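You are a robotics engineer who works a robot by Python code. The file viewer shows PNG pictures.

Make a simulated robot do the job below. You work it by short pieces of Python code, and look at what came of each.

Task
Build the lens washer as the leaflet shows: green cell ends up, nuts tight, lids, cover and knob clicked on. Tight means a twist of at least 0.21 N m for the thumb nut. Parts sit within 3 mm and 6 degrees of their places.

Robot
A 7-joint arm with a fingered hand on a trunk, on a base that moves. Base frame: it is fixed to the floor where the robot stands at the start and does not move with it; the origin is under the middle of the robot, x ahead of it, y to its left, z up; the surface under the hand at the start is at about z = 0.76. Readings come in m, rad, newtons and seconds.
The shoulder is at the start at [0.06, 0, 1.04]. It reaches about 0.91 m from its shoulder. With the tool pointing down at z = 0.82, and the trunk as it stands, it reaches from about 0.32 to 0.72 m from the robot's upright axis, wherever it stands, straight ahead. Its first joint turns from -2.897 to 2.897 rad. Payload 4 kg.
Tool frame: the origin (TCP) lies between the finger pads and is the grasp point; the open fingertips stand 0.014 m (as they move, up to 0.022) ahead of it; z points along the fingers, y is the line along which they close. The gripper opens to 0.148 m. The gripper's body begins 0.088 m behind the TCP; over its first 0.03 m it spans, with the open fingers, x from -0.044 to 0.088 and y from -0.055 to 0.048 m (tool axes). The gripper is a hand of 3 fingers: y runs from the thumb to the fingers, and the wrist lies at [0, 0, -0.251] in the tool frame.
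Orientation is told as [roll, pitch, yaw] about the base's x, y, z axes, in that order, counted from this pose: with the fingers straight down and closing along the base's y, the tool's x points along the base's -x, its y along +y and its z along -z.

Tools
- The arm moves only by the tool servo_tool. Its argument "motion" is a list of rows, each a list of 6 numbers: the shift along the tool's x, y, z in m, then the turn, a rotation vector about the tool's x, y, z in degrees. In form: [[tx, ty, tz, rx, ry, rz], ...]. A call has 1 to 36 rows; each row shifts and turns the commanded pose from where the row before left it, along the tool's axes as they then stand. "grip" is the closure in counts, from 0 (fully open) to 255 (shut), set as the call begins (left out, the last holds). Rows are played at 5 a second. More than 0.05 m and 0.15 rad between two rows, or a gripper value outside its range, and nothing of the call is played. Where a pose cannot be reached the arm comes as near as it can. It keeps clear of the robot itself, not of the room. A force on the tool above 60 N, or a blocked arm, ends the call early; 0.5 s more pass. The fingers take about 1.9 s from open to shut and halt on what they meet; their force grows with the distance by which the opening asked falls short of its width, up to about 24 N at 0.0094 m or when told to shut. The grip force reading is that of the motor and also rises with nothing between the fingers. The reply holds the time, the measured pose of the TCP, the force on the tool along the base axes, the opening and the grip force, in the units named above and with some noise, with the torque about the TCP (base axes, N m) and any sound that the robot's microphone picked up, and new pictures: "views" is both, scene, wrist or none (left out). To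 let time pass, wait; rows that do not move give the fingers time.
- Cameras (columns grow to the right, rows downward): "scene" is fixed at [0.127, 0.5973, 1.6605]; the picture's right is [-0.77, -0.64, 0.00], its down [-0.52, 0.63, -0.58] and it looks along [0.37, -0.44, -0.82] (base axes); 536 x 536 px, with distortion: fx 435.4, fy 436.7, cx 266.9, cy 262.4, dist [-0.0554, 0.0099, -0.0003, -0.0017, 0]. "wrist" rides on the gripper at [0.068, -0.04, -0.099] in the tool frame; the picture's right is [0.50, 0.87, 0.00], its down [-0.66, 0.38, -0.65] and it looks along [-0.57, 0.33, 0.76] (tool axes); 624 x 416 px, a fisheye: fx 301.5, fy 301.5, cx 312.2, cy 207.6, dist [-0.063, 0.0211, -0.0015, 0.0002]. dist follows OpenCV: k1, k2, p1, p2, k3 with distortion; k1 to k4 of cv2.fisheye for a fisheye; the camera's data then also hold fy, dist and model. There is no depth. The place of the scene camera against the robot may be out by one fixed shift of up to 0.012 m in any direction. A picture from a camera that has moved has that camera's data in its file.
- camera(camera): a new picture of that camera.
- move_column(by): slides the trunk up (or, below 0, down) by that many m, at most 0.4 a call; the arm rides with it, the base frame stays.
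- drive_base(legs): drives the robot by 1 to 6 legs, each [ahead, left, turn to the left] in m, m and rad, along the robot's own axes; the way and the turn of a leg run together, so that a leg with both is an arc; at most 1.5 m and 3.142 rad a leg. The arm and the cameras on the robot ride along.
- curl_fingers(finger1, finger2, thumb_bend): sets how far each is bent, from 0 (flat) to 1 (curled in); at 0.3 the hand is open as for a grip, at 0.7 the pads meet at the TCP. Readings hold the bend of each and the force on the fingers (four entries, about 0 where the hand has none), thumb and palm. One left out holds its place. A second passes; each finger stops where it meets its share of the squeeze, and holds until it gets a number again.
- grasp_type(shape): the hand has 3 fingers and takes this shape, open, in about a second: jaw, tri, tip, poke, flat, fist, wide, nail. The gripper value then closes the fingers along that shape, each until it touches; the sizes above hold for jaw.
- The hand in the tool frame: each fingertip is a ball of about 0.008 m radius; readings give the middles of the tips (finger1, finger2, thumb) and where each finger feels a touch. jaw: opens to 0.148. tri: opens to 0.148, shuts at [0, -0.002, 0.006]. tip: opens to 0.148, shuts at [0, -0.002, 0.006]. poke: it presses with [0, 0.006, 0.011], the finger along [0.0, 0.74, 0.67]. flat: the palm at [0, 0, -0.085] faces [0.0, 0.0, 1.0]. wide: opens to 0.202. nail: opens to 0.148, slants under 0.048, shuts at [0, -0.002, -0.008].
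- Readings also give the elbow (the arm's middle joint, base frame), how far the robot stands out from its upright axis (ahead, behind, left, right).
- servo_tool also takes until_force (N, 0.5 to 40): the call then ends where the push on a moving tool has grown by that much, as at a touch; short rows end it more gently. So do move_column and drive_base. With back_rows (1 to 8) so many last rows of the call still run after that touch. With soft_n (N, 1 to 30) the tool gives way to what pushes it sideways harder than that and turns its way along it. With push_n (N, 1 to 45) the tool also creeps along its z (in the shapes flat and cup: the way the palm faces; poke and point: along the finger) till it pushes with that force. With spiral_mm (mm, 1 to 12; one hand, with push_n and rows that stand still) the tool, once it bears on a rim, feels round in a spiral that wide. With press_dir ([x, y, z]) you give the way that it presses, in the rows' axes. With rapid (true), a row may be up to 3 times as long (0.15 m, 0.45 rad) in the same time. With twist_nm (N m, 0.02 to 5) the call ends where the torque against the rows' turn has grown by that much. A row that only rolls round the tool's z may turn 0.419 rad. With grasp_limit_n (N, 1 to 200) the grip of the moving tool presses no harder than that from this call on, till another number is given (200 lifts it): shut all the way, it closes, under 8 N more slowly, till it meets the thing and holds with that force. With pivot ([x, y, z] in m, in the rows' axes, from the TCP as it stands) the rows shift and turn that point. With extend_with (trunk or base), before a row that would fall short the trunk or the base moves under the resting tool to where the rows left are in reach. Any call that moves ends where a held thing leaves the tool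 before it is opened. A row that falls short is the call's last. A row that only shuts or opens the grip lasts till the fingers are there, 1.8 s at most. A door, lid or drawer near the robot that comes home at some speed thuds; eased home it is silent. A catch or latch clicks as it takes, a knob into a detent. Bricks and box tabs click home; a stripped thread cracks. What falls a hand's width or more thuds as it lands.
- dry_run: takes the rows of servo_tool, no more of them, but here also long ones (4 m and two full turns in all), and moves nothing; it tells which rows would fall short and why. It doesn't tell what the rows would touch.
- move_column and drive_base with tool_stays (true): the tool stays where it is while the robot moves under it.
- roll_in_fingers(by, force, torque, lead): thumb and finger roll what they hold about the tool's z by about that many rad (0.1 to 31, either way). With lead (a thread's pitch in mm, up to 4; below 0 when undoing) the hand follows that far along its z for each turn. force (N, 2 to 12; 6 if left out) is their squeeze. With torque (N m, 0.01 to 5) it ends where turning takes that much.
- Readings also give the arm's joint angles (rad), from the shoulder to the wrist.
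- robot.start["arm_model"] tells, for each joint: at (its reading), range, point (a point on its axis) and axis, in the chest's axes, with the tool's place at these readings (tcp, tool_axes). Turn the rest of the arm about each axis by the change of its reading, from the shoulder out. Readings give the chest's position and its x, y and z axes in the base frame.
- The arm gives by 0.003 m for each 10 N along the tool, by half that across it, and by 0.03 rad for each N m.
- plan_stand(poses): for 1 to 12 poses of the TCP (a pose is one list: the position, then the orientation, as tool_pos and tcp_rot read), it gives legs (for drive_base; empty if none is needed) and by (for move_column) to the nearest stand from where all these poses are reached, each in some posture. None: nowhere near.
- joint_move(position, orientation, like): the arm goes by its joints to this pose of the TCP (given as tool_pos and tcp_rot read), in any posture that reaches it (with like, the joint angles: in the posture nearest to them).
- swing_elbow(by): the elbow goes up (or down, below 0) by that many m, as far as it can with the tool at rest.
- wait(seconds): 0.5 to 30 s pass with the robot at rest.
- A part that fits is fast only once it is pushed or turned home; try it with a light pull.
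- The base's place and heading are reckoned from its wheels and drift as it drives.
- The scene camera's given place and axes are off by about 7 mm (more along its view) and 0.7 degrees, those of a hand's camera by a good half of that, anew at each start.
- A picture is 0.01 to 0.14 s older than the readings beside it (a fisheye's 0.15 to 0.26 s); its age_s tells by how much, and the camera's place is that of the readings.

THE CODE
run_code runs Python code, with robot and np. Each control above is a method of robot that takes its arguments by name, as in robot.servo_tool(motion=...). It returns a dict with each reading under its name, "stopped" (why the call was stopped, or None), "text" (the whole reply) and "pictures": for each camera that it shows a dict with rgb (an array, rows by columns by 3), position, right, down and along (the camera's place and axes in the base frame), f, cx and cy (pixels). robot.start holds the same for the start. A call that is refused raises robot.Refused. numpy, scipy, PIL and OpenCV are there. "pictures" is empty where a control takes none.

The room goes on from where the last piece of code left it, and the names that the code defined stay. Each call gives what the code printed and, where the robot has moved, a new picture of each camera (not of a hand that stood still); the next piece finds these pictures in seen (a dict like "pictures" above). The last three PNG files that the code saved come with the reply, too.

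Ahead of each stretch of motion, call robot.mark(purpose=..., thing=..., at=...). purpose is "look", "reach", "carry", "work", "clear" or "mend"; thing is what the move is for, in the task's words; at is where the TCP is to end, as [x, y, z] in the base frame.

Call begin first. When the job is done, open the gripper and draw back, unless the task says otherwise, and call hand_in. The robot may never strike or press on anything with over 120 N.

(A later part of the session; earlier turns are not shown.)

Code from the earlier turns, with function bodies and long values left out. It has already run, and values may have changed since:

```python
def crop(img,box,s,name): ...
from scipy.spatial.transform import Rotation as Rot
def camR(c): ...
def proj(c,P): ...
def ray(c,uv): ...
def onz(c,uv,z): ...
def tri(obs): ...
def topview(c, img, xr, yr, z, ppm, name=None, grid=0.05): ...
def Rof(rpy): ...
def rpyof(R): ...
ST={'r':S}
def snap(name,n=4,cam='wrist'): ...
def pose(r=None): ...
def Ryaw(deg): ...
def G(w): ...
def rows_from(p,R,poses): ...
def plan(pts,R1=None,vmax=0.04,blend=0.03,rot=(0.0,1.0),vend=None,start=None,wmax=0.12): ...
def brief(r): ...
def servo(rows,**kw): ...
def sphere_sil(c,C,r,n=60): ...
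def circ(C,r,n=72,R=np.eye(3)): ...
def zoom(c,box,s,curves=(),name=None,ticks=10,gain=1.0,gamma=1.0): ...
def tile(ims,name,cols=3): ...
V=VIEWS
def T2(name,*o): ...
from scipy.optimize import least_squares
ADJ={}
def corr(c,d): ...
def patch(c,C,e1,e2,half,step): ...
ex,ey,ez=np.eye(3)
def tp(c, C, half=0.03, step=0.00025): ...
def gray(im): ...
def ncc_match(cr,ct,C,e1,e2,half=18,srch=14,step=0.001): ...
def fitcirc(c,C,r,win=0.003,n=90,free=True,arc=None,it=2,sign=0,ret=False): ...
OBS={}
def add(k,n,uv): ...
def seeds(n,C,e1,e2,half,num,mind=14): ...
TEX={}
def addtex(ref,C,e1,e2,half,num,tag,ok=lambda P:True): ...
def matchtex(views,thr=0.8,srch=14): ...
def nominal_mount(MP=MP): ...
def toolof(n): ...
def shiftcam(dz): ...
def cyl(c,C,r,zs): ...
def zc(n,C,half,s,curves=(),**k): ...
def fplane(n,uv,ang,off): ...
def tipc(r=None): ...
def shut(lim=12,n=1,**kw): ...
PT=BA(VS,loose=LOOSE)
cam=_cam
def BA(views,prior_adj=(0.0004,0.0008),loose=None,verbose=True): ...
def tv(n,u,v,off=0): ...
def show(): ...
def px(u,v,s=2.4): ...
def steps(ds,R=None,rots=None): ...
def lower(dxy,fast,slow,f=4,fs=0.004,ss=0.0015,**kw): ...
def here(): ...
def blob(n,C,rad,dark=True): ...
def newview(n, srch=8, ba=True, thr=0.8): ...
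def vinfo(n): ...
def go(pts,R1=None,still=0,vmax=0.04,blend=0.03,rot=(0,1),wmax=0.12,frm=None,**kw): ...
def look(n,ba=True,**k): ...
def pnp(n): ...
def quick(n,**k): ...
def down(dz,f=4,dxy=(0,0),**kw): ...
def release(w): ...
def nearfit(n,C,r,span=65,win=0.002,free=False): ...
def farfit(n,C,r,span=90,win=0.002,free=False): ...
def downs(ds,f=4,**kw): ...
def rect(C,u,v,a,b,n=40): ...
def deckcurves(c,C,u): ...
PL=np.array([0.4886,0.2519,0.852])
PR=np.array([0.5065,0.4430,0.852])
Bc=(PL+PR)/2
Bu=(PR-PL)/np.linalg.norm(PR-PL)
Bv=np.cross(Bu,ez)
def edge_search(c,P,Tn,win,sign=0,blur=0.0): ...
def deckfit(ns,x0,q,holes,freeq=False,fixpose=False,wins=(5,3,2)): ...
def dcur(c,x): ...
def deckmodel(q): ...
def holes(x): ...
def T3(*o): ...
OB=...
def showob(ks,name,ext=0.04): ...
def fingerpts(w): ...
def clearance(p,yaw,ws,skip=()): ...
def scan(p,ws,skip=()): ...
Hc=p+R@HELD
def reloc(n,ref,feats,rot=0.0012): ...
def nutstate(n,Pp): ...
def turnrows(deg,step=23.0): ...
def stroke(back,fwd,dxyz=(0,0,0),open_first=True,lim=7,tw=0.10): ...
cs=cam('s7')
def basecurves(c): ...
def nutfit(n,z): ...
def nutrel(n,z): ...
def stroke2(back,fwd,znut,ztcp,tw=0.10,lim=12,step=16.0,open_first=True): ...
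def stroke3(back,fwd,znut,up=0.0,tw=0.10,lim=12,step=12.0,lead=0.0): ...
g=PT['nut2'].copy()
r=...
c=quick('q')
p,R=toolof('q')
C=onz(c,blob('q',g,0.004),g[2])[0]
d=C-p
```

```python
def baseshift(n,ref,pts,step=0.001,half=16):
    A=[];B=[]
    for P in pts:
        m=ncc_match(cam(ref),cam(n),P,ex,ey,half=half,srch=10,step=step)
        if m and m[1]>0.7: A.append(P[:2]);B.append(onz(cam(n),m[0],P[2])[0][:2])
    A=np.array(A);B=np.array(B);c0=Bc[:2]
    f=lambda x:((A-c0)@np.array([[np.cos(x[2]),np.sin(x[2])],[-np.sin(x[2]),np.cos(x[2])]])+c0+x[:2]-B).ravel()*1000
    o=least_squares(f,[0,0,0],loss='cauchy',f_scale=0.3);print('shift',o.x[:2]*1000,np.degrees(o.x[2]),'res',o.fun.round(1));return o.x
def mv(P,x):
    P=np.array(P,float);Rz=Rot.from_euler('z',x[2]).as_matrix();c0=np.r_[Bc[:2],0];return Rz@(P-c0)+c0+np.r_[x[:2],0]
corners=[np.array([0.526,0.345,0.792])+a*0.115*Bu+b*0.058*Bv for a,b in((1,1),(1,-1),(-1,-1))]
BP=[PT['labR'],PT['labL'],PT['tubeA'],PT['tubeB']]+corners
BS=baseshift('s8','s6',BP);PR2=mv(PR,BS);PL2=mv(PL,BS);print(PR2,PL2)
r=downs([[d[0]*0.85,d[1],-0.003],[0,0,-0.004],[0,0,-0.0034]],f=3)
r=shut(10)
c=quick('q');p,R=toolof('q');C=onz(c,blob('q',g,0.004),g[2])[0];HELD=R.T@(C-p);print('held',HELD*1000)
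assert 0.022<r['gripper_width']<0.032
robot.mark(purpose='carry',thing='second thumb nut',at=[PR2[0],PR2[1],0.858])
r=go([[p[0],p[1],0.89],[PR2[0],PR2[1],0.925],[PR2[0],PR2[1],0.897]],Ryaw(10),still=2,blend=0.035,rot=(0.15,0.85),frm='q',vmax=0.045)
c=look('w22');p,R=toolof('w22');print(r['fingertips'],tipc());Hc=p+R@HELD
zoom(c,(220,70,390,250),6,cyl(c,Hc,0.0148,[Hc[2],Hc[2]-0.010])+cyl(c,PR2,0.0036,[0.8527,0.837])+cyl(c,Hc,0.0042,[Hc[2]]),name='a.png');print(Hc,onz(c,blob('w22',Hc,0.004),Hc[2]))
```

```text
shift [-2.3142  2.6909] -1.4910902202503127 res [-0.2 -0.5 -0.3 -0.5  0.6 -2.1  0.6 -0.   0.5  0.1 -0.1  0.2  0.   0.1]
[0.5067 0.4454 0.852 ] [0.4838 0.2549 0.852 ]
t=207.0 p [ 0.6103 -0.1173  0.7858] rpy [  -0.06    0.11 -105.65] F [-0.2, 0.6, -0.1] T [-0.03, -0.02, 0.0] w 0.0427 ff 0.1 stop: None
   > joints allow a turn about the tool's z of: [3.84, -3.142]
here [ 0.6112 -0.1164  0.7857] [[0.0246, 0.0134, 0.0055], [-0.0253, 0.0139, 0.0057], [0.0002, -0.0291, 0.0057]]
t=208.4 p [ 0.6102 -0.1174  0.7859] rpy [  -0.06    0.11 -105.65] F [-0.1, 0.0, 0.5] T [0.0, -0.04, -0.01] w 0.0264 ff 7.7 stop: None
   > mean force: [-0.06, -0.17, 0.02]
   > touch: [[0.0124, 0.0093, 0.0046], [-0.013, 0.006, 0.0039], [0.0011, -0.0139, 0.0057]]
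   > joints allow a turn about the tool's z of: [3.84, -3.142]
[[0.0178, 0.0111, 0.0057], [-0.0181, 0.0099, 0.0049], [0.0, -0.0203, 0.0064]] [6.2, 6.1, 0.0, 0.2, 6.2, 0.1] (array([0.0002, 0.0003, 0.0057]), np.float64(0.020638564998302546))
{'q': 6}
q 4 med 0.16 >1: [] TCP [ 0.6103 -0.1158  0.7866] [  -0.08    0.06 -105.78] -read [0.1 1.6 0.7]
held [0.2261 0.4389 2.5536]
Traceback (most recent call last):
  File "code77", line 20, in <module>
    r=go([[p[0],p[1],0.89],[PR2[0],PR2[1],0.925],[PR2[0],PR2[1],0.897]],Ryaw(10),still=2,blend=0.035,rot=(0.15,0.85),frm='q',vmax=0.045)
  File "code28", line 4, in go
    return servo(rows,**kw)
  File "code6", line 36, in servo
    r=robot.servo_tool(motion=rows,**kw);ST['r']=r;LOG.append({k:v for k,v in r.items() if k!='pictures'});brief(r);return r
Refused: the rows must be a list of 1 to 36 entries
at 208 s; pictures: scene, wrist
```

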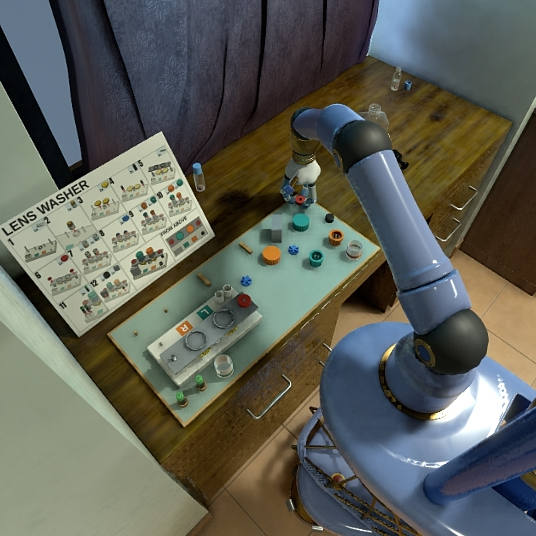

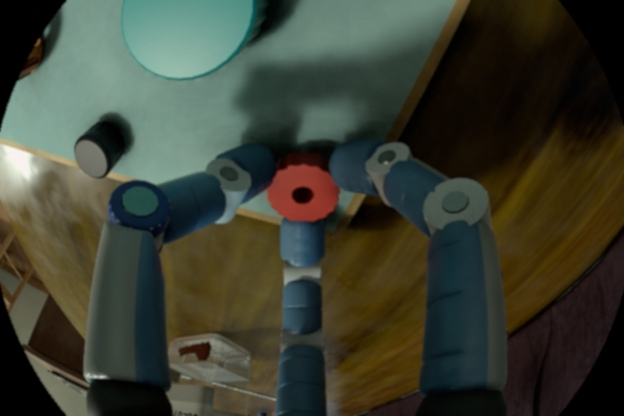

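```python
r=go([[p[0],p[1],0.89],[PR2[0],PR2[1],0.925],[PR2[0],PR2[1],0.897]],Ryaw(10),still=2,blend=0.035,rot=(0.1,0.9),frm='q',vmax=0.047,wmax=0.14)
c=look('w22');p,R=toolof('w22');print(r['fingertips'],tipc());Hc=p+R@HELD
zoom(c,(220,70,390,250),6,cyl(c,Hc,0.0148,[Hc[2],Hc[2]-0.010])+cyl(c,PR2,0.0036,[0.8527,0.837])+cyl(c,Hc,0.0042,[Hc[2]]),name='a.png');print(Hc,onz(c,blob('w22',Hc,0.004),Hc[2]))
```

```text
t=214.3 p [0.5037 0.4445 0.8967] rpy [ 0.11  0.11 10.03] F [0.2, -0.1, -0.3] T [-0.03, -0.02, 0.02] w 0.0274 ff 9.7 stop: None
   > mean force: [-0.11, -0.07, -0.23]
   > touch: [[0.0131, 0.009, 0.0052], [-0.0127, 0.0073, 0.0045], [0.0015, -0.0151, 0.0049]]
   > joints allow a turn about the tool's z of: [4.887, -2.618]
{'w22': 40}
w22 40 med 0.05 >1: ['tR'] TCP [0.504  0.4454 0.8975] [ 0.06  0.05 10.03] -read [0.3 0.9 0.8]
[[0.0178, 0.0111, 0.0057], [-0.0167, 0.0101, 0.0046], [-0.0003, -0.0191, 0.0044]] (array([0.0008, 0.0007, 0.0049]), np.float64(0.01987581192716152))
[0.5037 0.4458 0.895 ] [[0.5041 0.4466 0.895 ]]
at 214 s; pictures: scene, wrist, a.png
```

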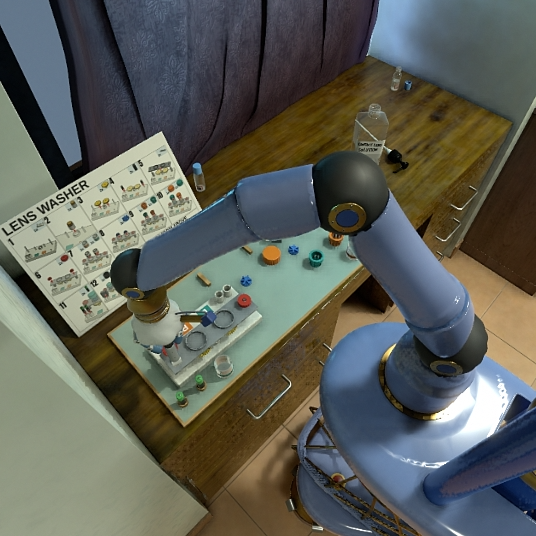

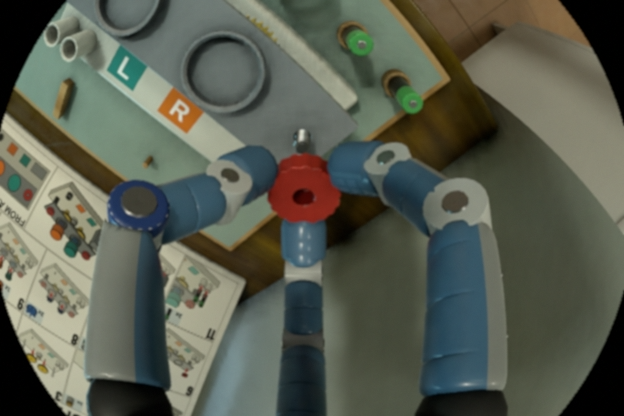

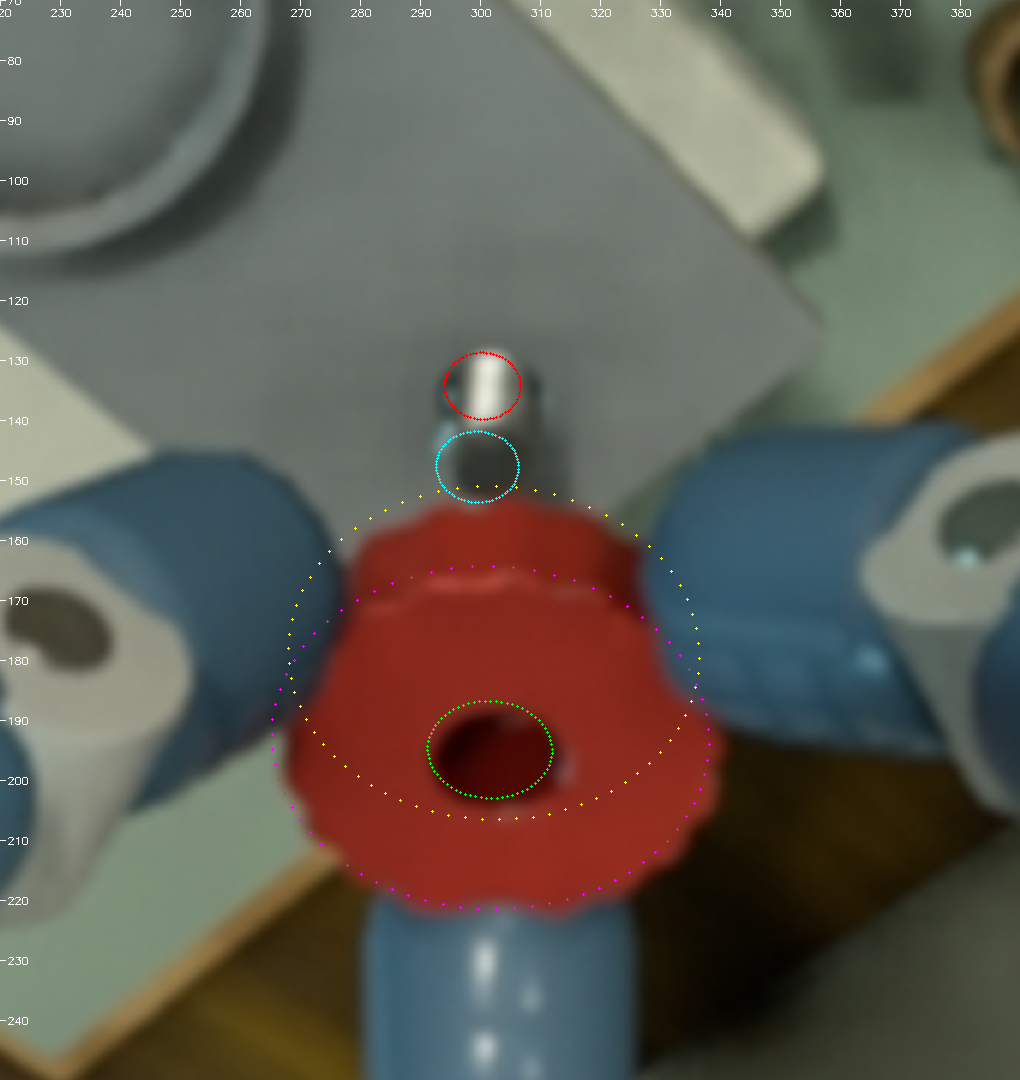

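```python
OBS['tR'].pop('w22',None);TEX.pop('tR');KEEP_T=True
Pt=onz(c,(301.3,147.7),0.8527)[0];Hc=onz(c,(303.5,196.3),p[2]-0.0024)[0];HELD=R.T@(Hc-p);print(Pt,Hc,HELD)
BS=baseshift('w22','w6',[PT['labR']],step=0.0006,half=28) if False else BS
featsR={'labR':(mv(PT['labR'],BS),0.0006),'labL':(mv(PT['labL'],BS),0.0006),'c1':(np.array(OB['cell1'][0]),0.0004),'c2':(np.array(OB['cell2'][0]),0.0004)}
T=Pt-R@HELD
r=go([[T[0],T[1],0.886],[T[0],T[1],0.8725]],Ryaw(10),still=2,vmax=0.012,frm='w22')
c=quick('q');reloc('q','w22',featsR);p,R=toolof('q');e=Pt-(p+R@HELD);print('err',e*1000)
```

```text
[0.506  0.4461 0.8527] [0.5036 0.4467 0.8951] [0.0002 0.0014 0.0024]
t=215.4 p [0.5061 0.4423 0.8704] rpy [ 0.11  0.11 10.03] F [1.0, -0.4, -0.3] T [0.01, -0.02, -0.03] w 0.0274 ff 10.2 stop: None
   > mean force: [0.17, 0.19, -0.14]
   > touch: [[0.0136, 0.0094, 0.0052], [-0.0133, 0.0061, 0.0047], [0.001, -0.0142, 0.005]]
   > joints allow a turn about the tool's z of: [4.887, -2.618]
{'q': 28}
q 28 med 0.06 >1: [] TCP [0.5069 0.4442 0.8707] [ 0.09  0.15 10.03] -read [0.8 1.9 0.3]
q 37 med 0.09 >1: [] TCP [0.5064 0.4446 0.8715] [0.1  0.25 9.99] -read [0.3 2.3 1.1]
err [  0.0299   0.164  -16.3634]
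at 215 s; pictures: scene, wrist
```

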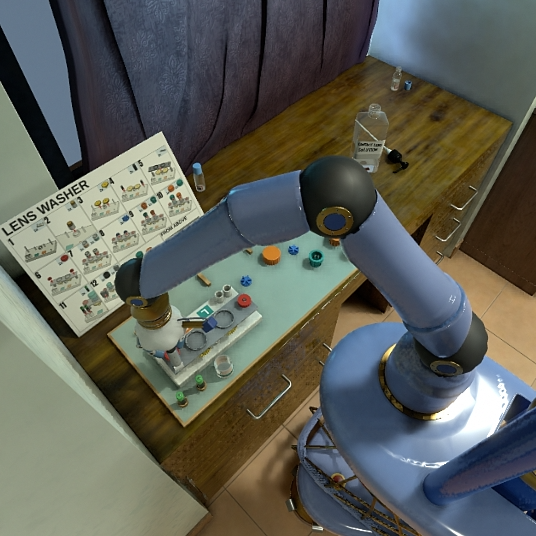

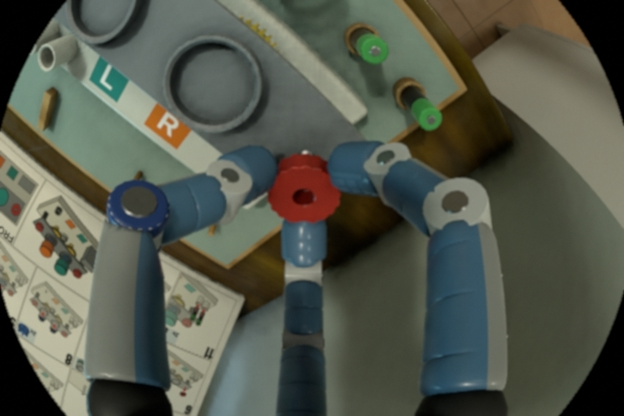

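```python
r=downs([[0,0,-0.0015]]*13,f=3)
c=quick('q');reloc('q','w22',featsR);c=cam('q');p,R=toolof('q');print('err',(Pt-(p+R@HELD))*1000);zoom(c,(220,90,390,250),6,name='a.png');
```

```text
t=216.9 p [0.506  0.4439 0.8676] rpy [ 0.11  0.11 10.03] F [-0.8, 0.5, -0.5] T [0.0, 0.0, -0.01] w 0.0278 ff 9.6 stop: stopped in row 5: the force on the tool changed by as much as was asked; the commanded pose now lies on the row's line, as far along as the tool got
   > touch: [[0.0127, 0.0078, 0.0051], [-0.0129, 0.0073, 0.005], [0.0013, -0.0135, 0.0055]]
   > joints allow a turn about the tool's z of: [4.887, -2.618]
   > stopped in row 5: the force on the tool changed by as much as was asked; the commanded pose now lies on the row's line, as far along as the tool got
here [0.5068 0.4447 0.8675] [[0.0182, 0.0095, 0.0049], [-0.0167, 0.0101, 0.0046], [-0.0002, -0.0201, 0.0044]]
{'q': 27}
q 27 med 0.07 >1: [] TCP [0.507  0.4449 0.8669] [ 0.08  0.08 10.02] -read [ 1.   1.  -0.7]
q 36 med 0.11 >1: [] TCP [0.5067 0.4452 0.8675] [0.09 0.16 9.98] -read [ 0.7  1.3 -0.1]
err [ -0.2689  -0.4506 -12.4245]
at 217 s; pictures: scene, wrist, a.png
```

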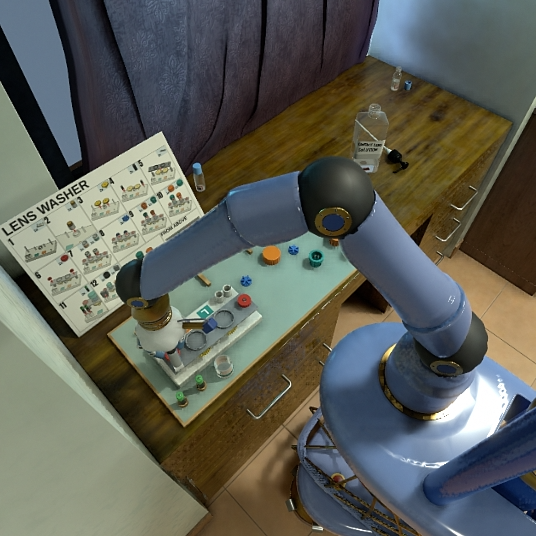

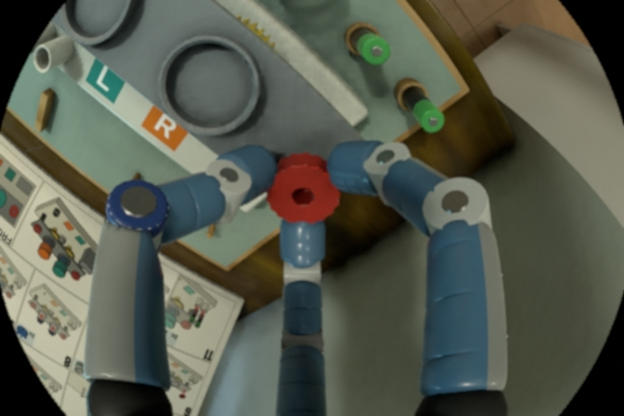

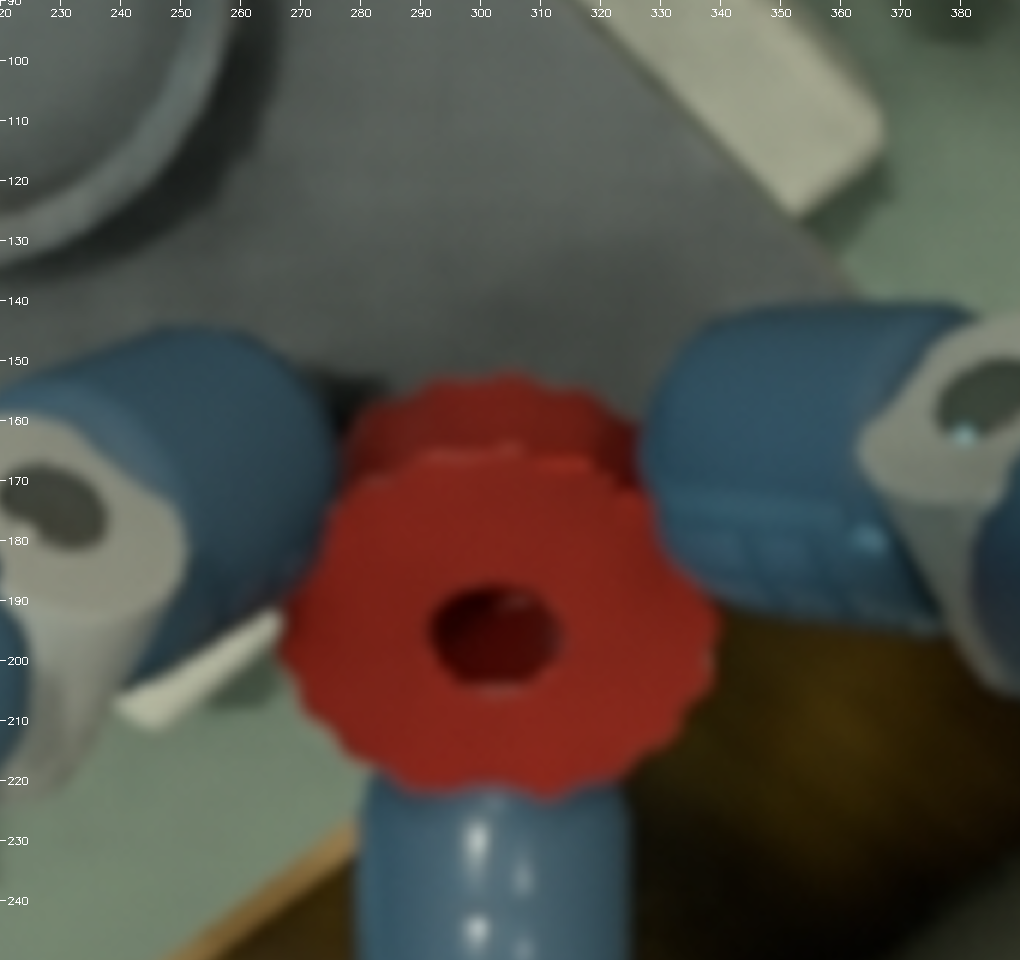

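```python
r=downs([[0,0,-0.0015]]*9,f=3)
c=quick('q');reloc('q','w22',featsR);c=cam('q');p,R=toolof('q');print('err',(Pt-(p+R@HELD))*1000);zoom(c,(220,90,390,250),6,name='a.png');
```

```text
t=218.9 p [0.5063 0.4439 0.858 ] rpy [-0.23 -0.11 10.14] F [-1.1, 1.0, 1.4] T [0.04, 0.03, -0.04] w 0.0271 ff 9.7 stop: stopped in row 8: the force on the tool changed by as much as was asked; the commanded pose now lies on the row's line, as far along as the tool got
   > touch: [[0.013, 0.0089, 0.0051], [-0.014, 0.0066, 0.0049], [0.0006, -0.0141, 0.0051]]
   > joints allow a turn about the tool's z of: [4.887, -2.618]
   > stopped in row 8: the force on the tool changed by as much as was asked; the commanded pose now lies on the row's line, as far along as the tool got
here [0.507  0.4448 0.8583] [[0.0183, 0.0109, 0.0054], [-0.0167, 0.0101, 0.0046], [0.0001, -0.0191, 0.0047]]
{'q': 24}
q 24 med 0.07 >1: [] TCP [0.5068 0.4452 0.8584] [-0.31 -0.2  10.02] -read [0.5 1.3 0.4]
q 33 med 0.10 >1: [] TCP [0.5064 0.4455 0.8591] [-0.29 -0.12  9.98] -read [0.1 1.6 1.1]
err [ 0.0061 -0.6804 -3.9592]
at 219 s; pictures: scene, wrist, a.png
```

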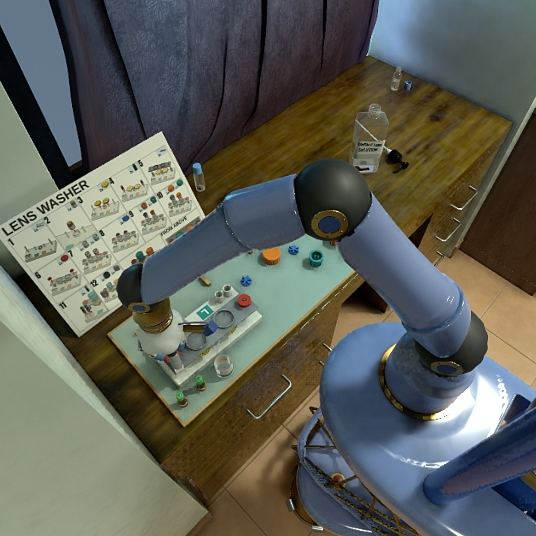

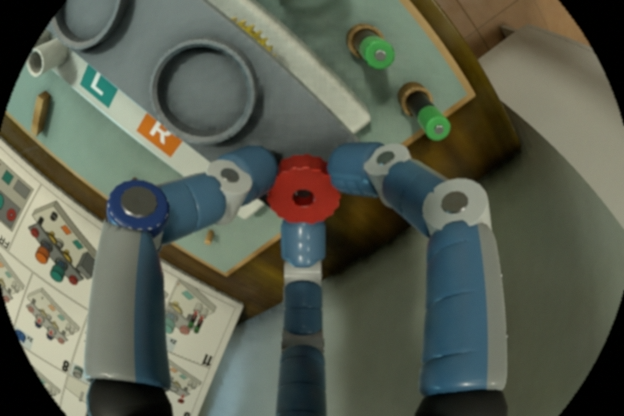

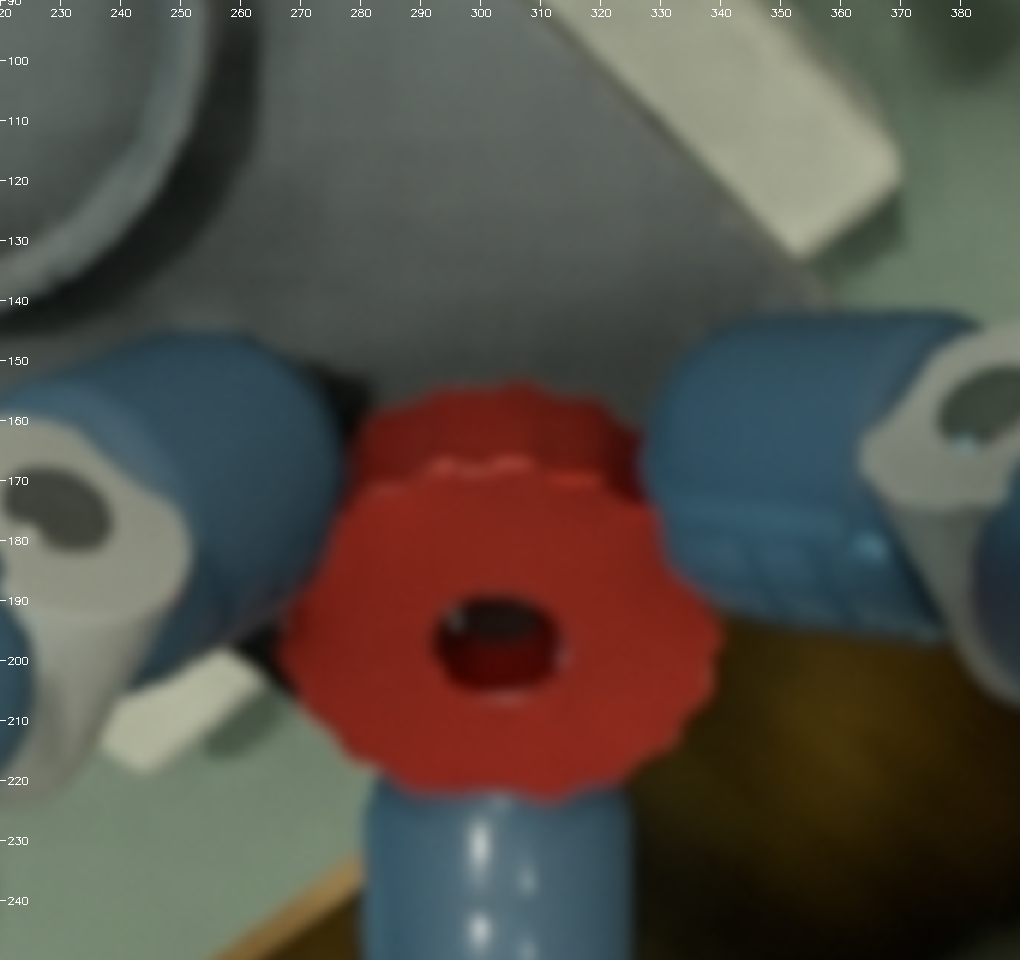

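```python
robot.mark(purpose='work',thing='second thumb nut',at=[0.506,0.446,0.854])
r=servo([[0]*6]*2+turnrows(205,16)+[[0]*6],push_n=3,twist_nm=0.12,pivot=[0.0002,0.001,0]);print(r['fingertips'],r['finger forces'],r['joint angles'])
znut=0.8567-0.0005
def stroke4(back,fwd,znut,tw=0.10,lim=12,step=18.0):
    r=release(0.034)
    dz=max(znut+0.0026,0.8542)-here()[0][2];rows=turnrows(-back)
    if abs(dz)>0.0006: rows=[[0,0,-dz*(0.6 if dz>0 else 1),0,0,-6.0]]+turnrows(-back+6)
    servo(rows+[[0]*6]*2)
    c=quick('q');p,R=toolof('q');d,rr,inl=nutrel('q',znut);print('nut rel',d*1000,rr,inl)
    if inl>0.4 and 0.0018<np.hypot(*d[:2])<0.005: servo(steps([[d[0]*0.6,d[1]*0.6,0]]))
    shut(lim,n=2)
    r=servo(turnrows(fwd,step),twist_nm=tw);print(r['fingertips'],r['finger forces'],r['joint angles'][-1]);return r
if not r['stopped']:
    r=stroke4(265,265,znut);znut-=0.0008
r=robot.wait(seconds=0.5);ST['r']=r
c=quick('q');zoom(c,(220,90,390,250),6,name='a.png');
```

```text
t=222.5 p [0.5054 0.4455 0.8572] rpy [  0.11   0.   165.07] F [-0.5, -0.3, 2.1] T [-0.01, 0.03, -0.03] w 0.0255 ff 9.6 stop: None
   > touch: [[0.0131, 0.008, 0.0049], [-0.0116, 0.0065, 0.0052], [0.0006, -0.0134, 0.0055]]
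   > joints allow a turn about the tool's z of: [1.396, -6.109]
[[0.0183, 0.0098, 0.0046], [-0.0167, 0.0101, 0.0046], [-0.0001, -0.0195, 0.0065]] [8.7, 8.9, 0.0, 0.0, 8.6, 0.0] [-0.986, 0.668, -0.543, 1.695, 0.419, 0.897, 2.103]
t=223.8 p [0.5056 0.4456 0.8567] rpy [  0.17   0.23 165.41] F [-0.9, 0.5, -0.2] T [0.0, 0.03, -0.03] w 0.0343 ff 0.1 stop: None
   > mean force: [-0.17, -0.15, 0.66]
   > joints allow a turn about the tool's z of: [1.396, -6.109]
t=227.1 p [0.5058 0.4449 0.8575] rpy [-0.4   0.11 70.47] F [0.5, -0.5, 0.4] T [-0.03, 0.02, 0.0] w 0.0343 ff 0.0 stop: None
   > mean force: [-0.51, 0.36, 0.42]
   > joints allow a turn about the tool's z of: [5.934, -1.571]
{'q': 1}
q 1 med 2.35 >1: ['M172'] TCP [0.5072 0.4448 0.8577] [-0.25  0.01 70.25] -read [ 1.4 -0.1  0.2]
nut rel [-0.4654 -0.0725 -1.4624] 0.014664634881594736 0.95
t=228.0 p [0.5056 0.445  0.8571] rpy [-0.4   0.06 70.24] F [0.6, -0.2, -0.3] T [0.01, -0.02, 0.06] w 0.027 ff 8.3 stop: None
   > mean force: [-0.09, 0.1, -0.2]
   > touch: [[0.0132, 0.0092, 0.0046], [-0.0125, 0.007, 0.006], [0.0007, -0.014, 0.0049]]
   > joints allow a turn about the tool's z of: [5.934, -1.571]
[[0.019, 0.0104, 0.0054], [-0.0168, 0.0098, 0.0049], [-0.0002, -0.02, 0.0056]] [6.3, 6.8, 0.0, 0.0, 6.1, 0.1] (array([0.0013, 0.0003, 0.0053]), np.float64(0.02039137437100658))
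t=231.6 p [0.5063 0.4459 0.8559] rpy [ -0.11   0.17 165.07] F [-2.0, 0.1, -0.1] T [-0.01, 0.03, 0.05] w 0.0272 ff 12.1 stop: None
   > touch: [[0.0125, 0.0076, 0.0047], [-0.0134, 0.0074, 0.0055], [0.0006, -0.0136, 0.0045]]
   > joints allow a turn about the tool's z of: [1.396, -6.109]
[[0.0184, 0.0097, 0.0038], [-0.0168, 0.0098, 0.0049], [-0.0004, -0.0202, 0.0044]] [9.3, 10.4, 0.0, 0.0, 10.1, 0.0] 2.107
{'q': 0}
q 0 med 0.00 >1: [] TCP [0.5073 0.4466 0.8563] [ -0.03   0.27 165.  ] -read [0.9 0.8 0.3]
at 232 s; pictures: scene, wrist, a.png
```

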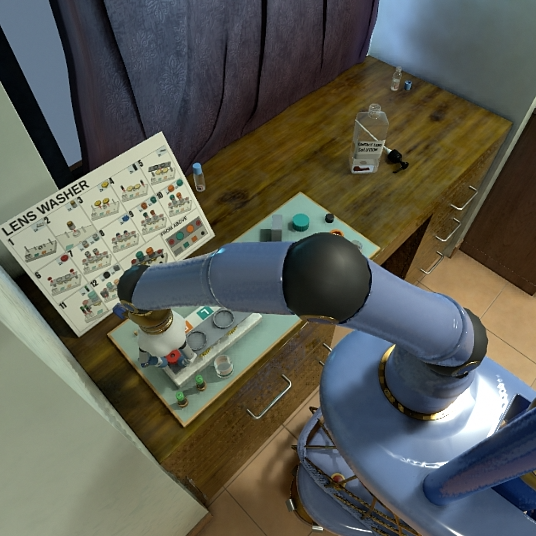

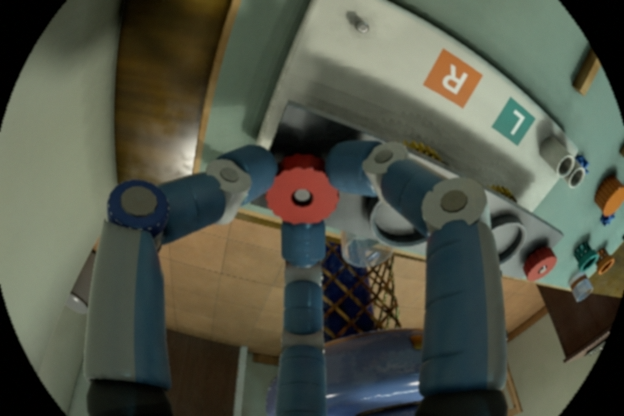

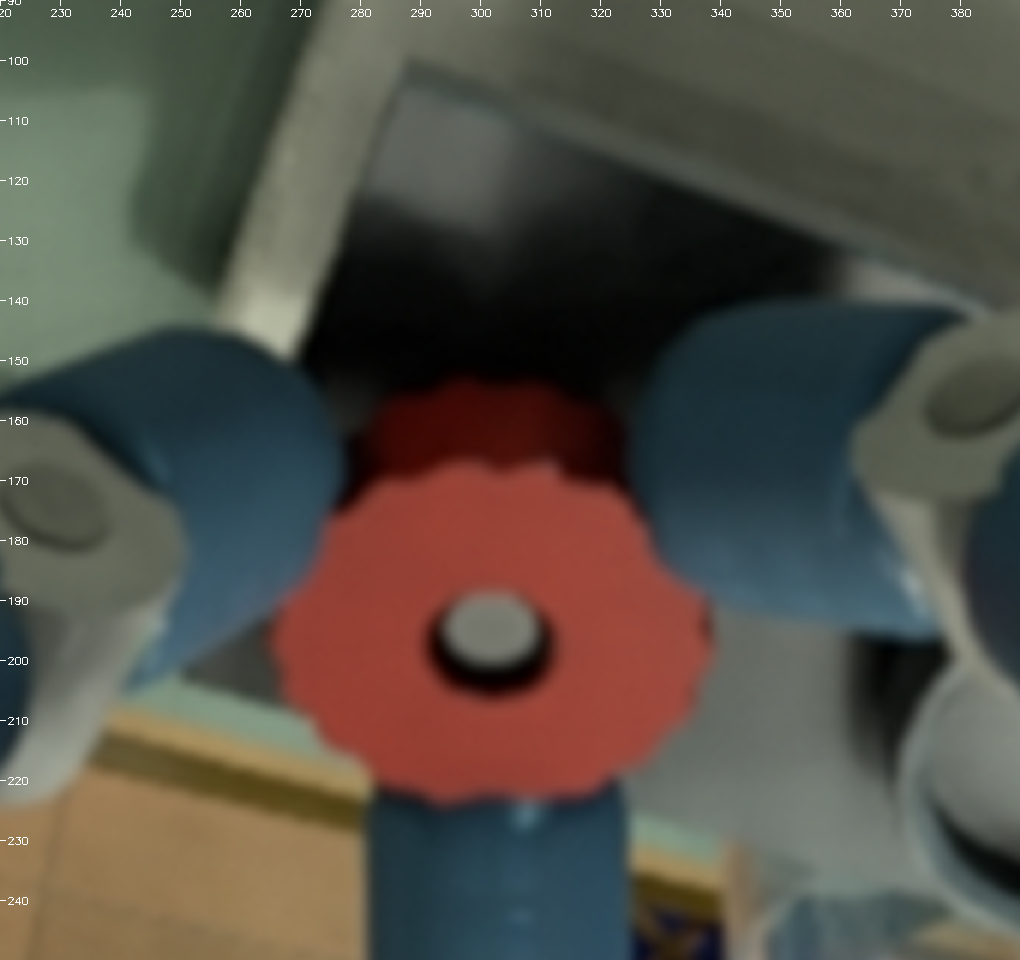

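```python
znut=0.8543
for i in range(5):
    r=stroke4(265,265,znut,step=18.0 if i<3 else 12.0);znut-=0.00075
    if r['stopped']: break
r=robot.wait(seconds=0.5);ST['r']=r;brief(r)
c=quick('q');zoom(c,(220,90,390,250),6,name='a.png');
```

```text
t=233.0 p [0.5069 0.4453 0.858 ] rpy [ -0.06   0.29 165.18] F [0.3, -0.4, 0.1] T [-0.04, 0.02, 0.03] w 0.0315 ff 0.2 stop: None
   > mean force: [-1.51, -0.12, -1.37]
   > joints allow a turn about the tool's z of: [1.396, -6.109]
t=236.3 p [0.5071 0.4461 0.8561] rpy [-0.46  0.11 70.42] F [0.7, 0.1, 0.5] T [-0.04, -0.02, 0.0] w 0.0343 ff 0.0 stop: None
   > mean force: [0.57, 0.3, 0.58]
   > joints allow a turn about the tool's z of: [5.934, -1.571]
{'q': 1}
q 1 med 0.36 >1: [] TCP [0.5083 0.4451 0.8557] [-0.39  0.22 70.23] -read [ 1.2 -1.  -0.4]
nut rel [-0.017  -0.7034 -1.4168] 0.01470458314660368 1.0
t=237.4 p [0.507  0.4463 0.8558] rpy [-0.29  0.17 70.02] F [-0.3, 1.0, 0.3] T [0.0, 0.02, 0.05] w 0.0269 ff 8.4 stop: None
   > mean force: [-0.21, 0.39, 0.09]
   > touch: [[0.0143, 0.0071, 0.0053], [-0.0121, 0.0077, 0.0053], [0.0014, -0.0162, 0.0045]]
   > joints allow a turn about the tool's z of: [5.934, -1.571]
[[0.0196, 0.0111, 0.0056], [-0.018, 0.0093, 0.0061], [0.0003, -0.0204, 0.0052]] [6.7, 6.4, 0.0, 0.1, 6.0, 0.0] (array([0.0013, 0.0007, 0.0056]), np.float64(0.0210985295811799))
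t=241.0 p [0.5036 0.4453 0.8557] rpy [ -0.06   0.29 164.95] F [-0.5, -1.6, -0.1] T [-0.05, -0.01, 0.01] w 0.0262 ff 11.5 stop: None
   > touch: [[0.0147, 0.0066, 0.0047], [-0.0118, 0.0082, 0.0063], [-0.001, -0.0152, 0.0045]]
   > joints allow a turn about the tool's z of: [1.396, -6.109]
[[0.0184, 0.0106, 0.0053], [-0.0173, 0.0101, 0.0064], [0.0001, -0.0204, 0.0053]] [9.6, 10.1, 0.0, 0.0, 9.1, 0.0] 2.1
t=242.3 p [0.5051 0.4451 0.8568] rpy [ -0.06   0.29 165.07] F [-0.1, -0.1, 1.0] T [0.0, -0.01, 0.0] w 0.0344 ff 0.0 stop: None
   > mean force: [-0.54, -0.61, -1.03]
   > joints allow a turn about the tool's z of: [1.396, -6.109]
t=245.5 p [0.5065 0.4452 0.8567] rpy [-0.06  0.23 70.3 ] F [0.1, 0.2, -0.5] T [-0.01, 0.02, 0.03] w 0.0344 ff 0.0 stop: None
   > mean force: [-0.16, 0.24, 0.3]
   > joints allow a turn about the tool's z of: [5.934, -1.571]
{'q': 1}
q 1 med 0.44 >1: [] TCP [0.5084 0.444  0.8568] [-0.27  0.43 70.17] -read [ 1.9 -1.2  0.1]
nut rel [-0.758   0.3259 -3.2167] 0.01477404439501257 0.875
t=246.7 p [0.5065 0.4447 0.8566] rpy [-0.11  0.23 69.84] F [-0.3, -0.6, 0.3] T [-0.02, 0.0, 0.01] w 0.0254 ff 8.0 stop: None
   > mean force: [-0.13, -0.17, 0.24]
   > touch: [[0.0128, 0.0074, 0.0059], [-0.012, 0.0068, 0.0045], [-0.0001, -0.0137, 0.0059]]
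   > joints allow a turn about the tool's z of: [5.934, -1.571]
[[0.0181, 0.0104, 0.0066], [-0.0169, 0.0102, 0.0059], [0.0002, -0.0197, 0.0059]] [7.6, 6.7, 0.0, 0.0, 7.0, 0.0] (array([0.0007, 0.0004, 0.0061]), np.float64(0.020106096937243755))
t=250.3 p [0.5056 0.4433 0.855 ] rpy [  0.17   0.06 164.67] F [-0.7, 0.8, -0.1] T [-0.01, 0.0, 0.04] w 0.0266 ff 11.0 stop: None
   > touch: [[0.0127, 0.0075, 0.0062], [-0.0123, 0.0064, 0.0053], [0.0001, -0.0142, 0.0056]]
   > joints allow a turn about the tool's z of: [1.396, -6.109]
[[0.0172, 0.0104, 0.0062], [-0.0169, 0.0102, 0.0059], [0.0005, -0.0205, 0.0053]] [11.2, 10.0, 0.0, 0.1, 9.7, 0.1] 2.115
t=251.6 p [0.5064 0.4447 0.8557] rpy [  0.17   0.17 164.95] F [-0.1, 0.0, 0.1] T [0.0, -0.01, 0.0] w 0.0335 ff 0.0 stop: None
   > mean force: [-0.18, -0.37, -0.74]
   > joints allow a turn about the tool's z of: [1.396, -6.109]
t=255.1 p [0.5067 0.4452 0.8562] rpy [-0.29  0.11 70.13] F [-0.4, -0.4, -0.1] T [0.01, 0.01, 0.0] w 0.0347 ff 0.0 stop: None
   > mean force: [0.31, 0.23, 0.38]
   > joints allow a turn about the tool's z of: [5.934, -1.571]
{'q': 1}
q 1 med 0.05 >1: [] TCP [0.5076 0.4464 0.8568] [-0.36  0.05 70.09] -read [0.9 1.2 0.6]
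nut rel [-0.4868  0.1457 -4.0345] 0.01469135738886259 0.925
t=256.4 p [0.5064 0.445  0.8559] rpy [-0.29  0.11 70.13] F [-0.8, -0.8, 0.6] T [-0.02, 0.04, 0.01] w 0.0257 ff 8.4 stop: None
   > mean force: [-0.6, -0.25, 0.17]
   > touch: [[0.0131, 0.0077, 0.0053], [-0.0122, 0.0078, 0.0062], [0.0004, -0.0147, 0.0041]]
   > joints allow a turn about the tool's z of: [5.934, -1.571]
[[0.018, 0.0105, 0.0054], [-0.017, 0.0094, 0.0055], [-0.0002, -0.02, 0.005]] [8.0, 6.5, 0.1, 0.0, 6.4, 0.1] (array([0.0008, 0.0001, 0.0053]), np.float64(0.020102708091644255))
t=260.1 p [0.5062 0.4447 0.8553] rpy [ -0.06   0.   164.78] F [0.4, -1.1, -0.3] T [-0.01, 0.0, 0.02] w 0.0249 ff 8.7 stop: None
   > touch: [[0.0117, 0.0084, 0.0066], [-0.0122, 0.0068, 0.0062], [0.0001, -0.0145, 0.0049]]
   > joints allow a turn about the tool's z of: [1.396, -6.109]
[[0.0173, 0.0109, 0.0062], [-0.017, 0.0094, 0.0055], [-0.0005, -0.0208, 0.0055]] [9.2, 8.1, 0.0, 0.0, 7.2, 0.1] 2.107
t=261.5 p [0.5063 0.4449 0.8555] rpy [ -0.06   0.11 164.9 ] F [-1.1, -0.2, 0.1] T [0.02, 0.01, 0.02] w 0.034 ff 0.1 stop: None
   > mean force: [-0.05, -0.05, -0.66]
   > joints allow a turn about the tool's z of: [1.396, -6.109]
t=265.0 p [0.5062 0.4465 0.8547] rpy [-0.4   0.   69.79] F [-0.2, 1.0, -0.2] T [-0.01, 0.03, -0.01] w 0.0346 ff 0.0 stop: None
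   > mean force: [0.14, -0.06, -0.2]
   > joints allow a turn about the tool's z of: [5.934, -1.571]
{'q': 1}
q 1 med 0.10 >1: [] TCP [0.5072 0.4471 0.8555] [-0.44 -0.08 69.83] -read [1.  0.6 0.8]
nut rel [-0.4129 -0.0404 -3.4043] 0.01465494039307311 0.925
t=266.2 p [0.5067 0.4456 0.8548] rpy [-0.4   0.   69.79] F [-0.8, 0.1, 0.6] T [0.0, 0.04, 0.03] w 0.0272 ff 12.0 stop: None
   > mean force: [-0.14, 0.32, 0.12]
   > touch: [[0.0133, 0.0078, 0.0043], [-0.012, 0.0075, 0.0041], [0.0015, -0.0144, 0.005]]
   > joints allow a turn about the tool's z of: [5.934, -1.571]
[[0.0186, 0.0092, 0.0048], [-0.0161, 0.0095, 0.0056], [-0.0005, -0.02, 0.005]] [10.1, 10.3, 0.0, 0.0, 10.0, 0.0] (array([ 0.0012, -0.0002,  0.0051]), np.float64(0.01982651757904125))
t=271.4 p [0.5052 0.4454 0.8554] rpy [   0.17    0.06 -177.1 ] F [-0.8, -2.2, 0.3] T [-0.04, 0.0, 0.13] w 0.0267 ff 12.2 stop: stopped in row 23: the torque grew by the amount asked; the commanded pose is now the measured one
   > touch: [[0.0139, 0.008, 0.0054], [-0.0126, 0.0092, 0.0065], [0.0001, -0.0139, 0.0052]]
   > joints allow a turn about the tool's z of: [1.571, -5.934]
   > stopped in row 23: the torque grew by the amount asked; the commanded pose is now the measured one
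[[0.0195, 0.0086, 0.0051], [-0.0153, 0.0119, 0.0062], [0.0008, -0.0191, 0.0054]] [10.6, 12.7, 0.0, 0.0, 9.8, 0.0] 1.84
t=271.9 p [0.5053 0.4454 0.8554] rpy [   0.17    0.06 -176.99] F [0.3, -1.7, 1.4] T [0.01, 0.05, 0.14] w 0.0268 ff 12.4 stop: None
   > mean force: [0.19, -1.34, 0.36]
   > touch: [[0.0139, 0.0078, 0.005], [-0.0129, 0.0097, 0.0064], [0.0002, -0.0145, 0.0049]]
{'q': 0}
q 0 med 0.00 >1: [] TCP [0.5065 0.4461 0.8548] [   0.12   -0.03 -177.17] -read [ 1.2  0.7 -0.6]
at 272 s; pictures: scene, wrist, a.png
```

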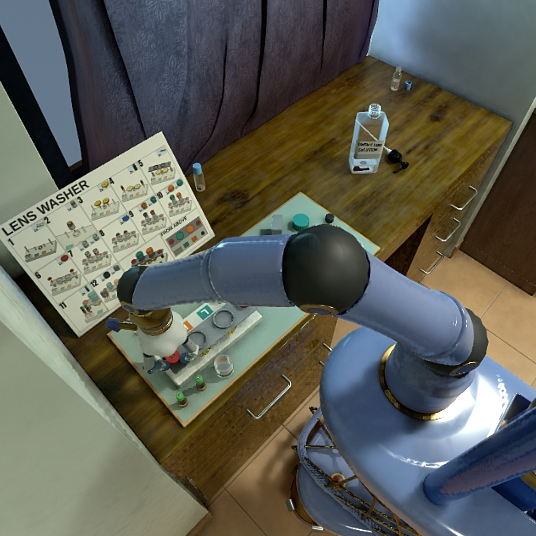

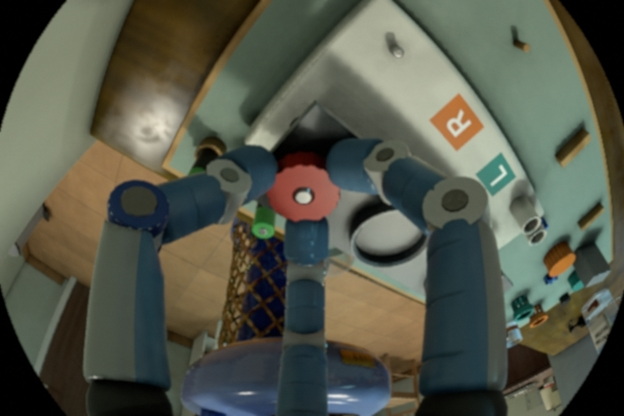

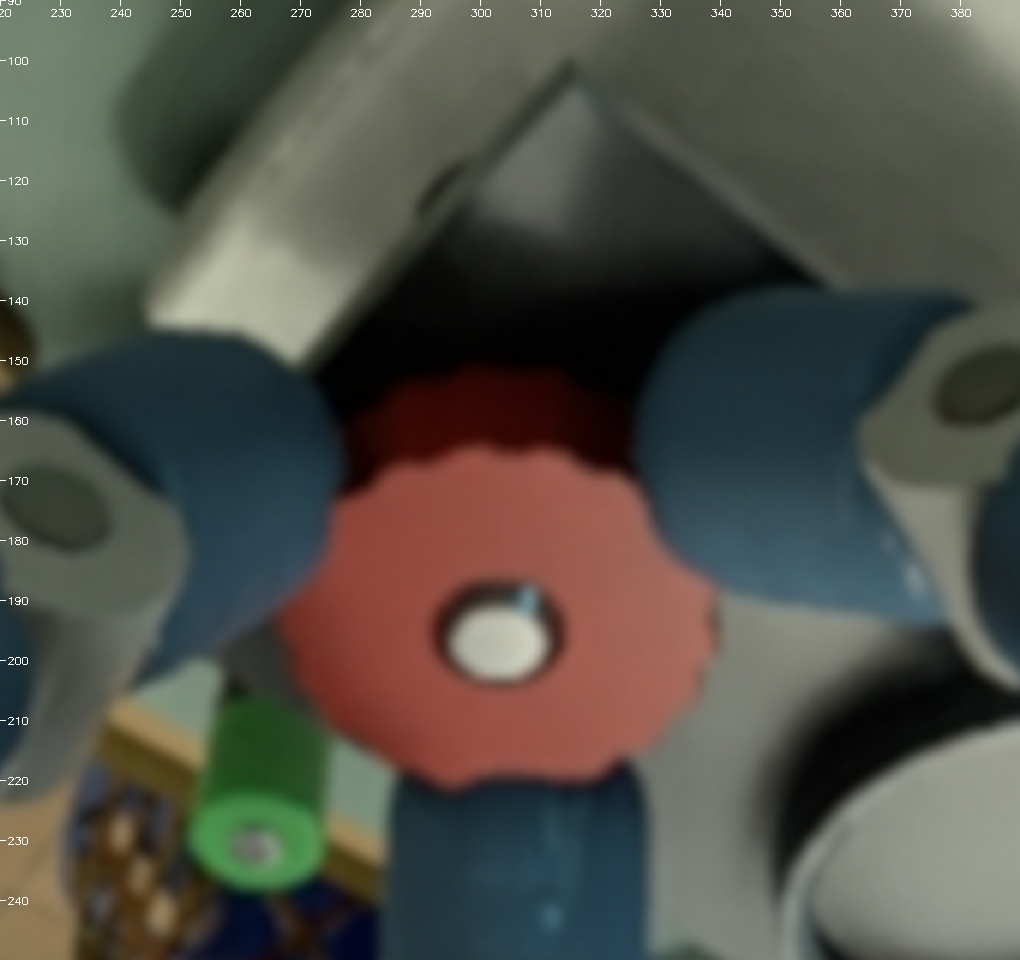

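```python
r=servo([[0]*6]*2,grasp_limit_n=18);print(r['finger forces'])
r=servo([[0,0,0,0,0,2.0]]*22,twist_nm=0.17);print(r['fingertips'],r['finger forces'])
r=robot.wait(seconds=0.5);ST['r']=r;brief(r)
c=quick('q');zoom(c,(220,90,390,250),4,name='a.png');
```

```text
t=272.5 p [0.5051 0.4464 0.8534] rpy [   0.11   -0.06 -177.04] F [0.6, 0.5, 0.4] T [-0.05, -0.01, 0.14] w 0.0266 ff 18.0 stop: None
   > mean force: [0.65, -0.65, 0.31]
   > touch: [[0.0138, 0.0076, 0.005], [-0.0129, 0.0058, 0.0049], [0.0008, -0.0141, 0.0043]]
   > joints allow a turn about the tool's z of: [1.571, -5.934]
[15.3, 15.3, 0.1, 0.0, 14.4, 0.0]
t=277.7 p [0.5049 0.4454 0.8535] rpy [  0.17   0.   152.98] F [0.1, -1.1, -0.2] T [0.01, 0.0, 0.3] w 0.0272 ff 18.0 stop: stopped in row 16: the torque grew by the amount asked; the commanded pose is now the measured one
   > touch: [[0.0116, 0.0105, 0.0047], [-0.012, 0.0069, 0.0047], [0.0004, -0.0143, 0.0046]]
   > joints allow a turn about the tool's z of: [1.047, -6.283]
   > stopped in row 16: the torque grew by the amount asked; the commanded pose is now the measured one
[[0.0169, 0.0122, 0.0047], [-0.0153, 0.0098, 0.0046], [0.0002, -0.0191, 0.0048]] [16.1, 17.2, 0.1, 0.0, 16.0, 0.1]
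t=278.2 p [0.5049 0.4454 0.8536] rpy [  0.17   0.   152.98] F [0.9, -2.5, 0.3] T [-0.01, -0.02, 0.26] w 0.0272 ff 18.3 stop: None
   > mean force: [0.58, -0.92, 0.12]
   > touch: [[0.0115, 0.0097, 0.005], [-0.0116, 0.0074, 0.0048], [-0.0004, -0.0141, 0.0051]]
{'q': 0}
q 0 med 0.00 >1: [] TCP [0.5061 0.4462 0.8538] [  0.2   -0.13 152.88] -read [1.2 0.8 0.2]
at 278 s; pictures: scene, wrist, a.png
```

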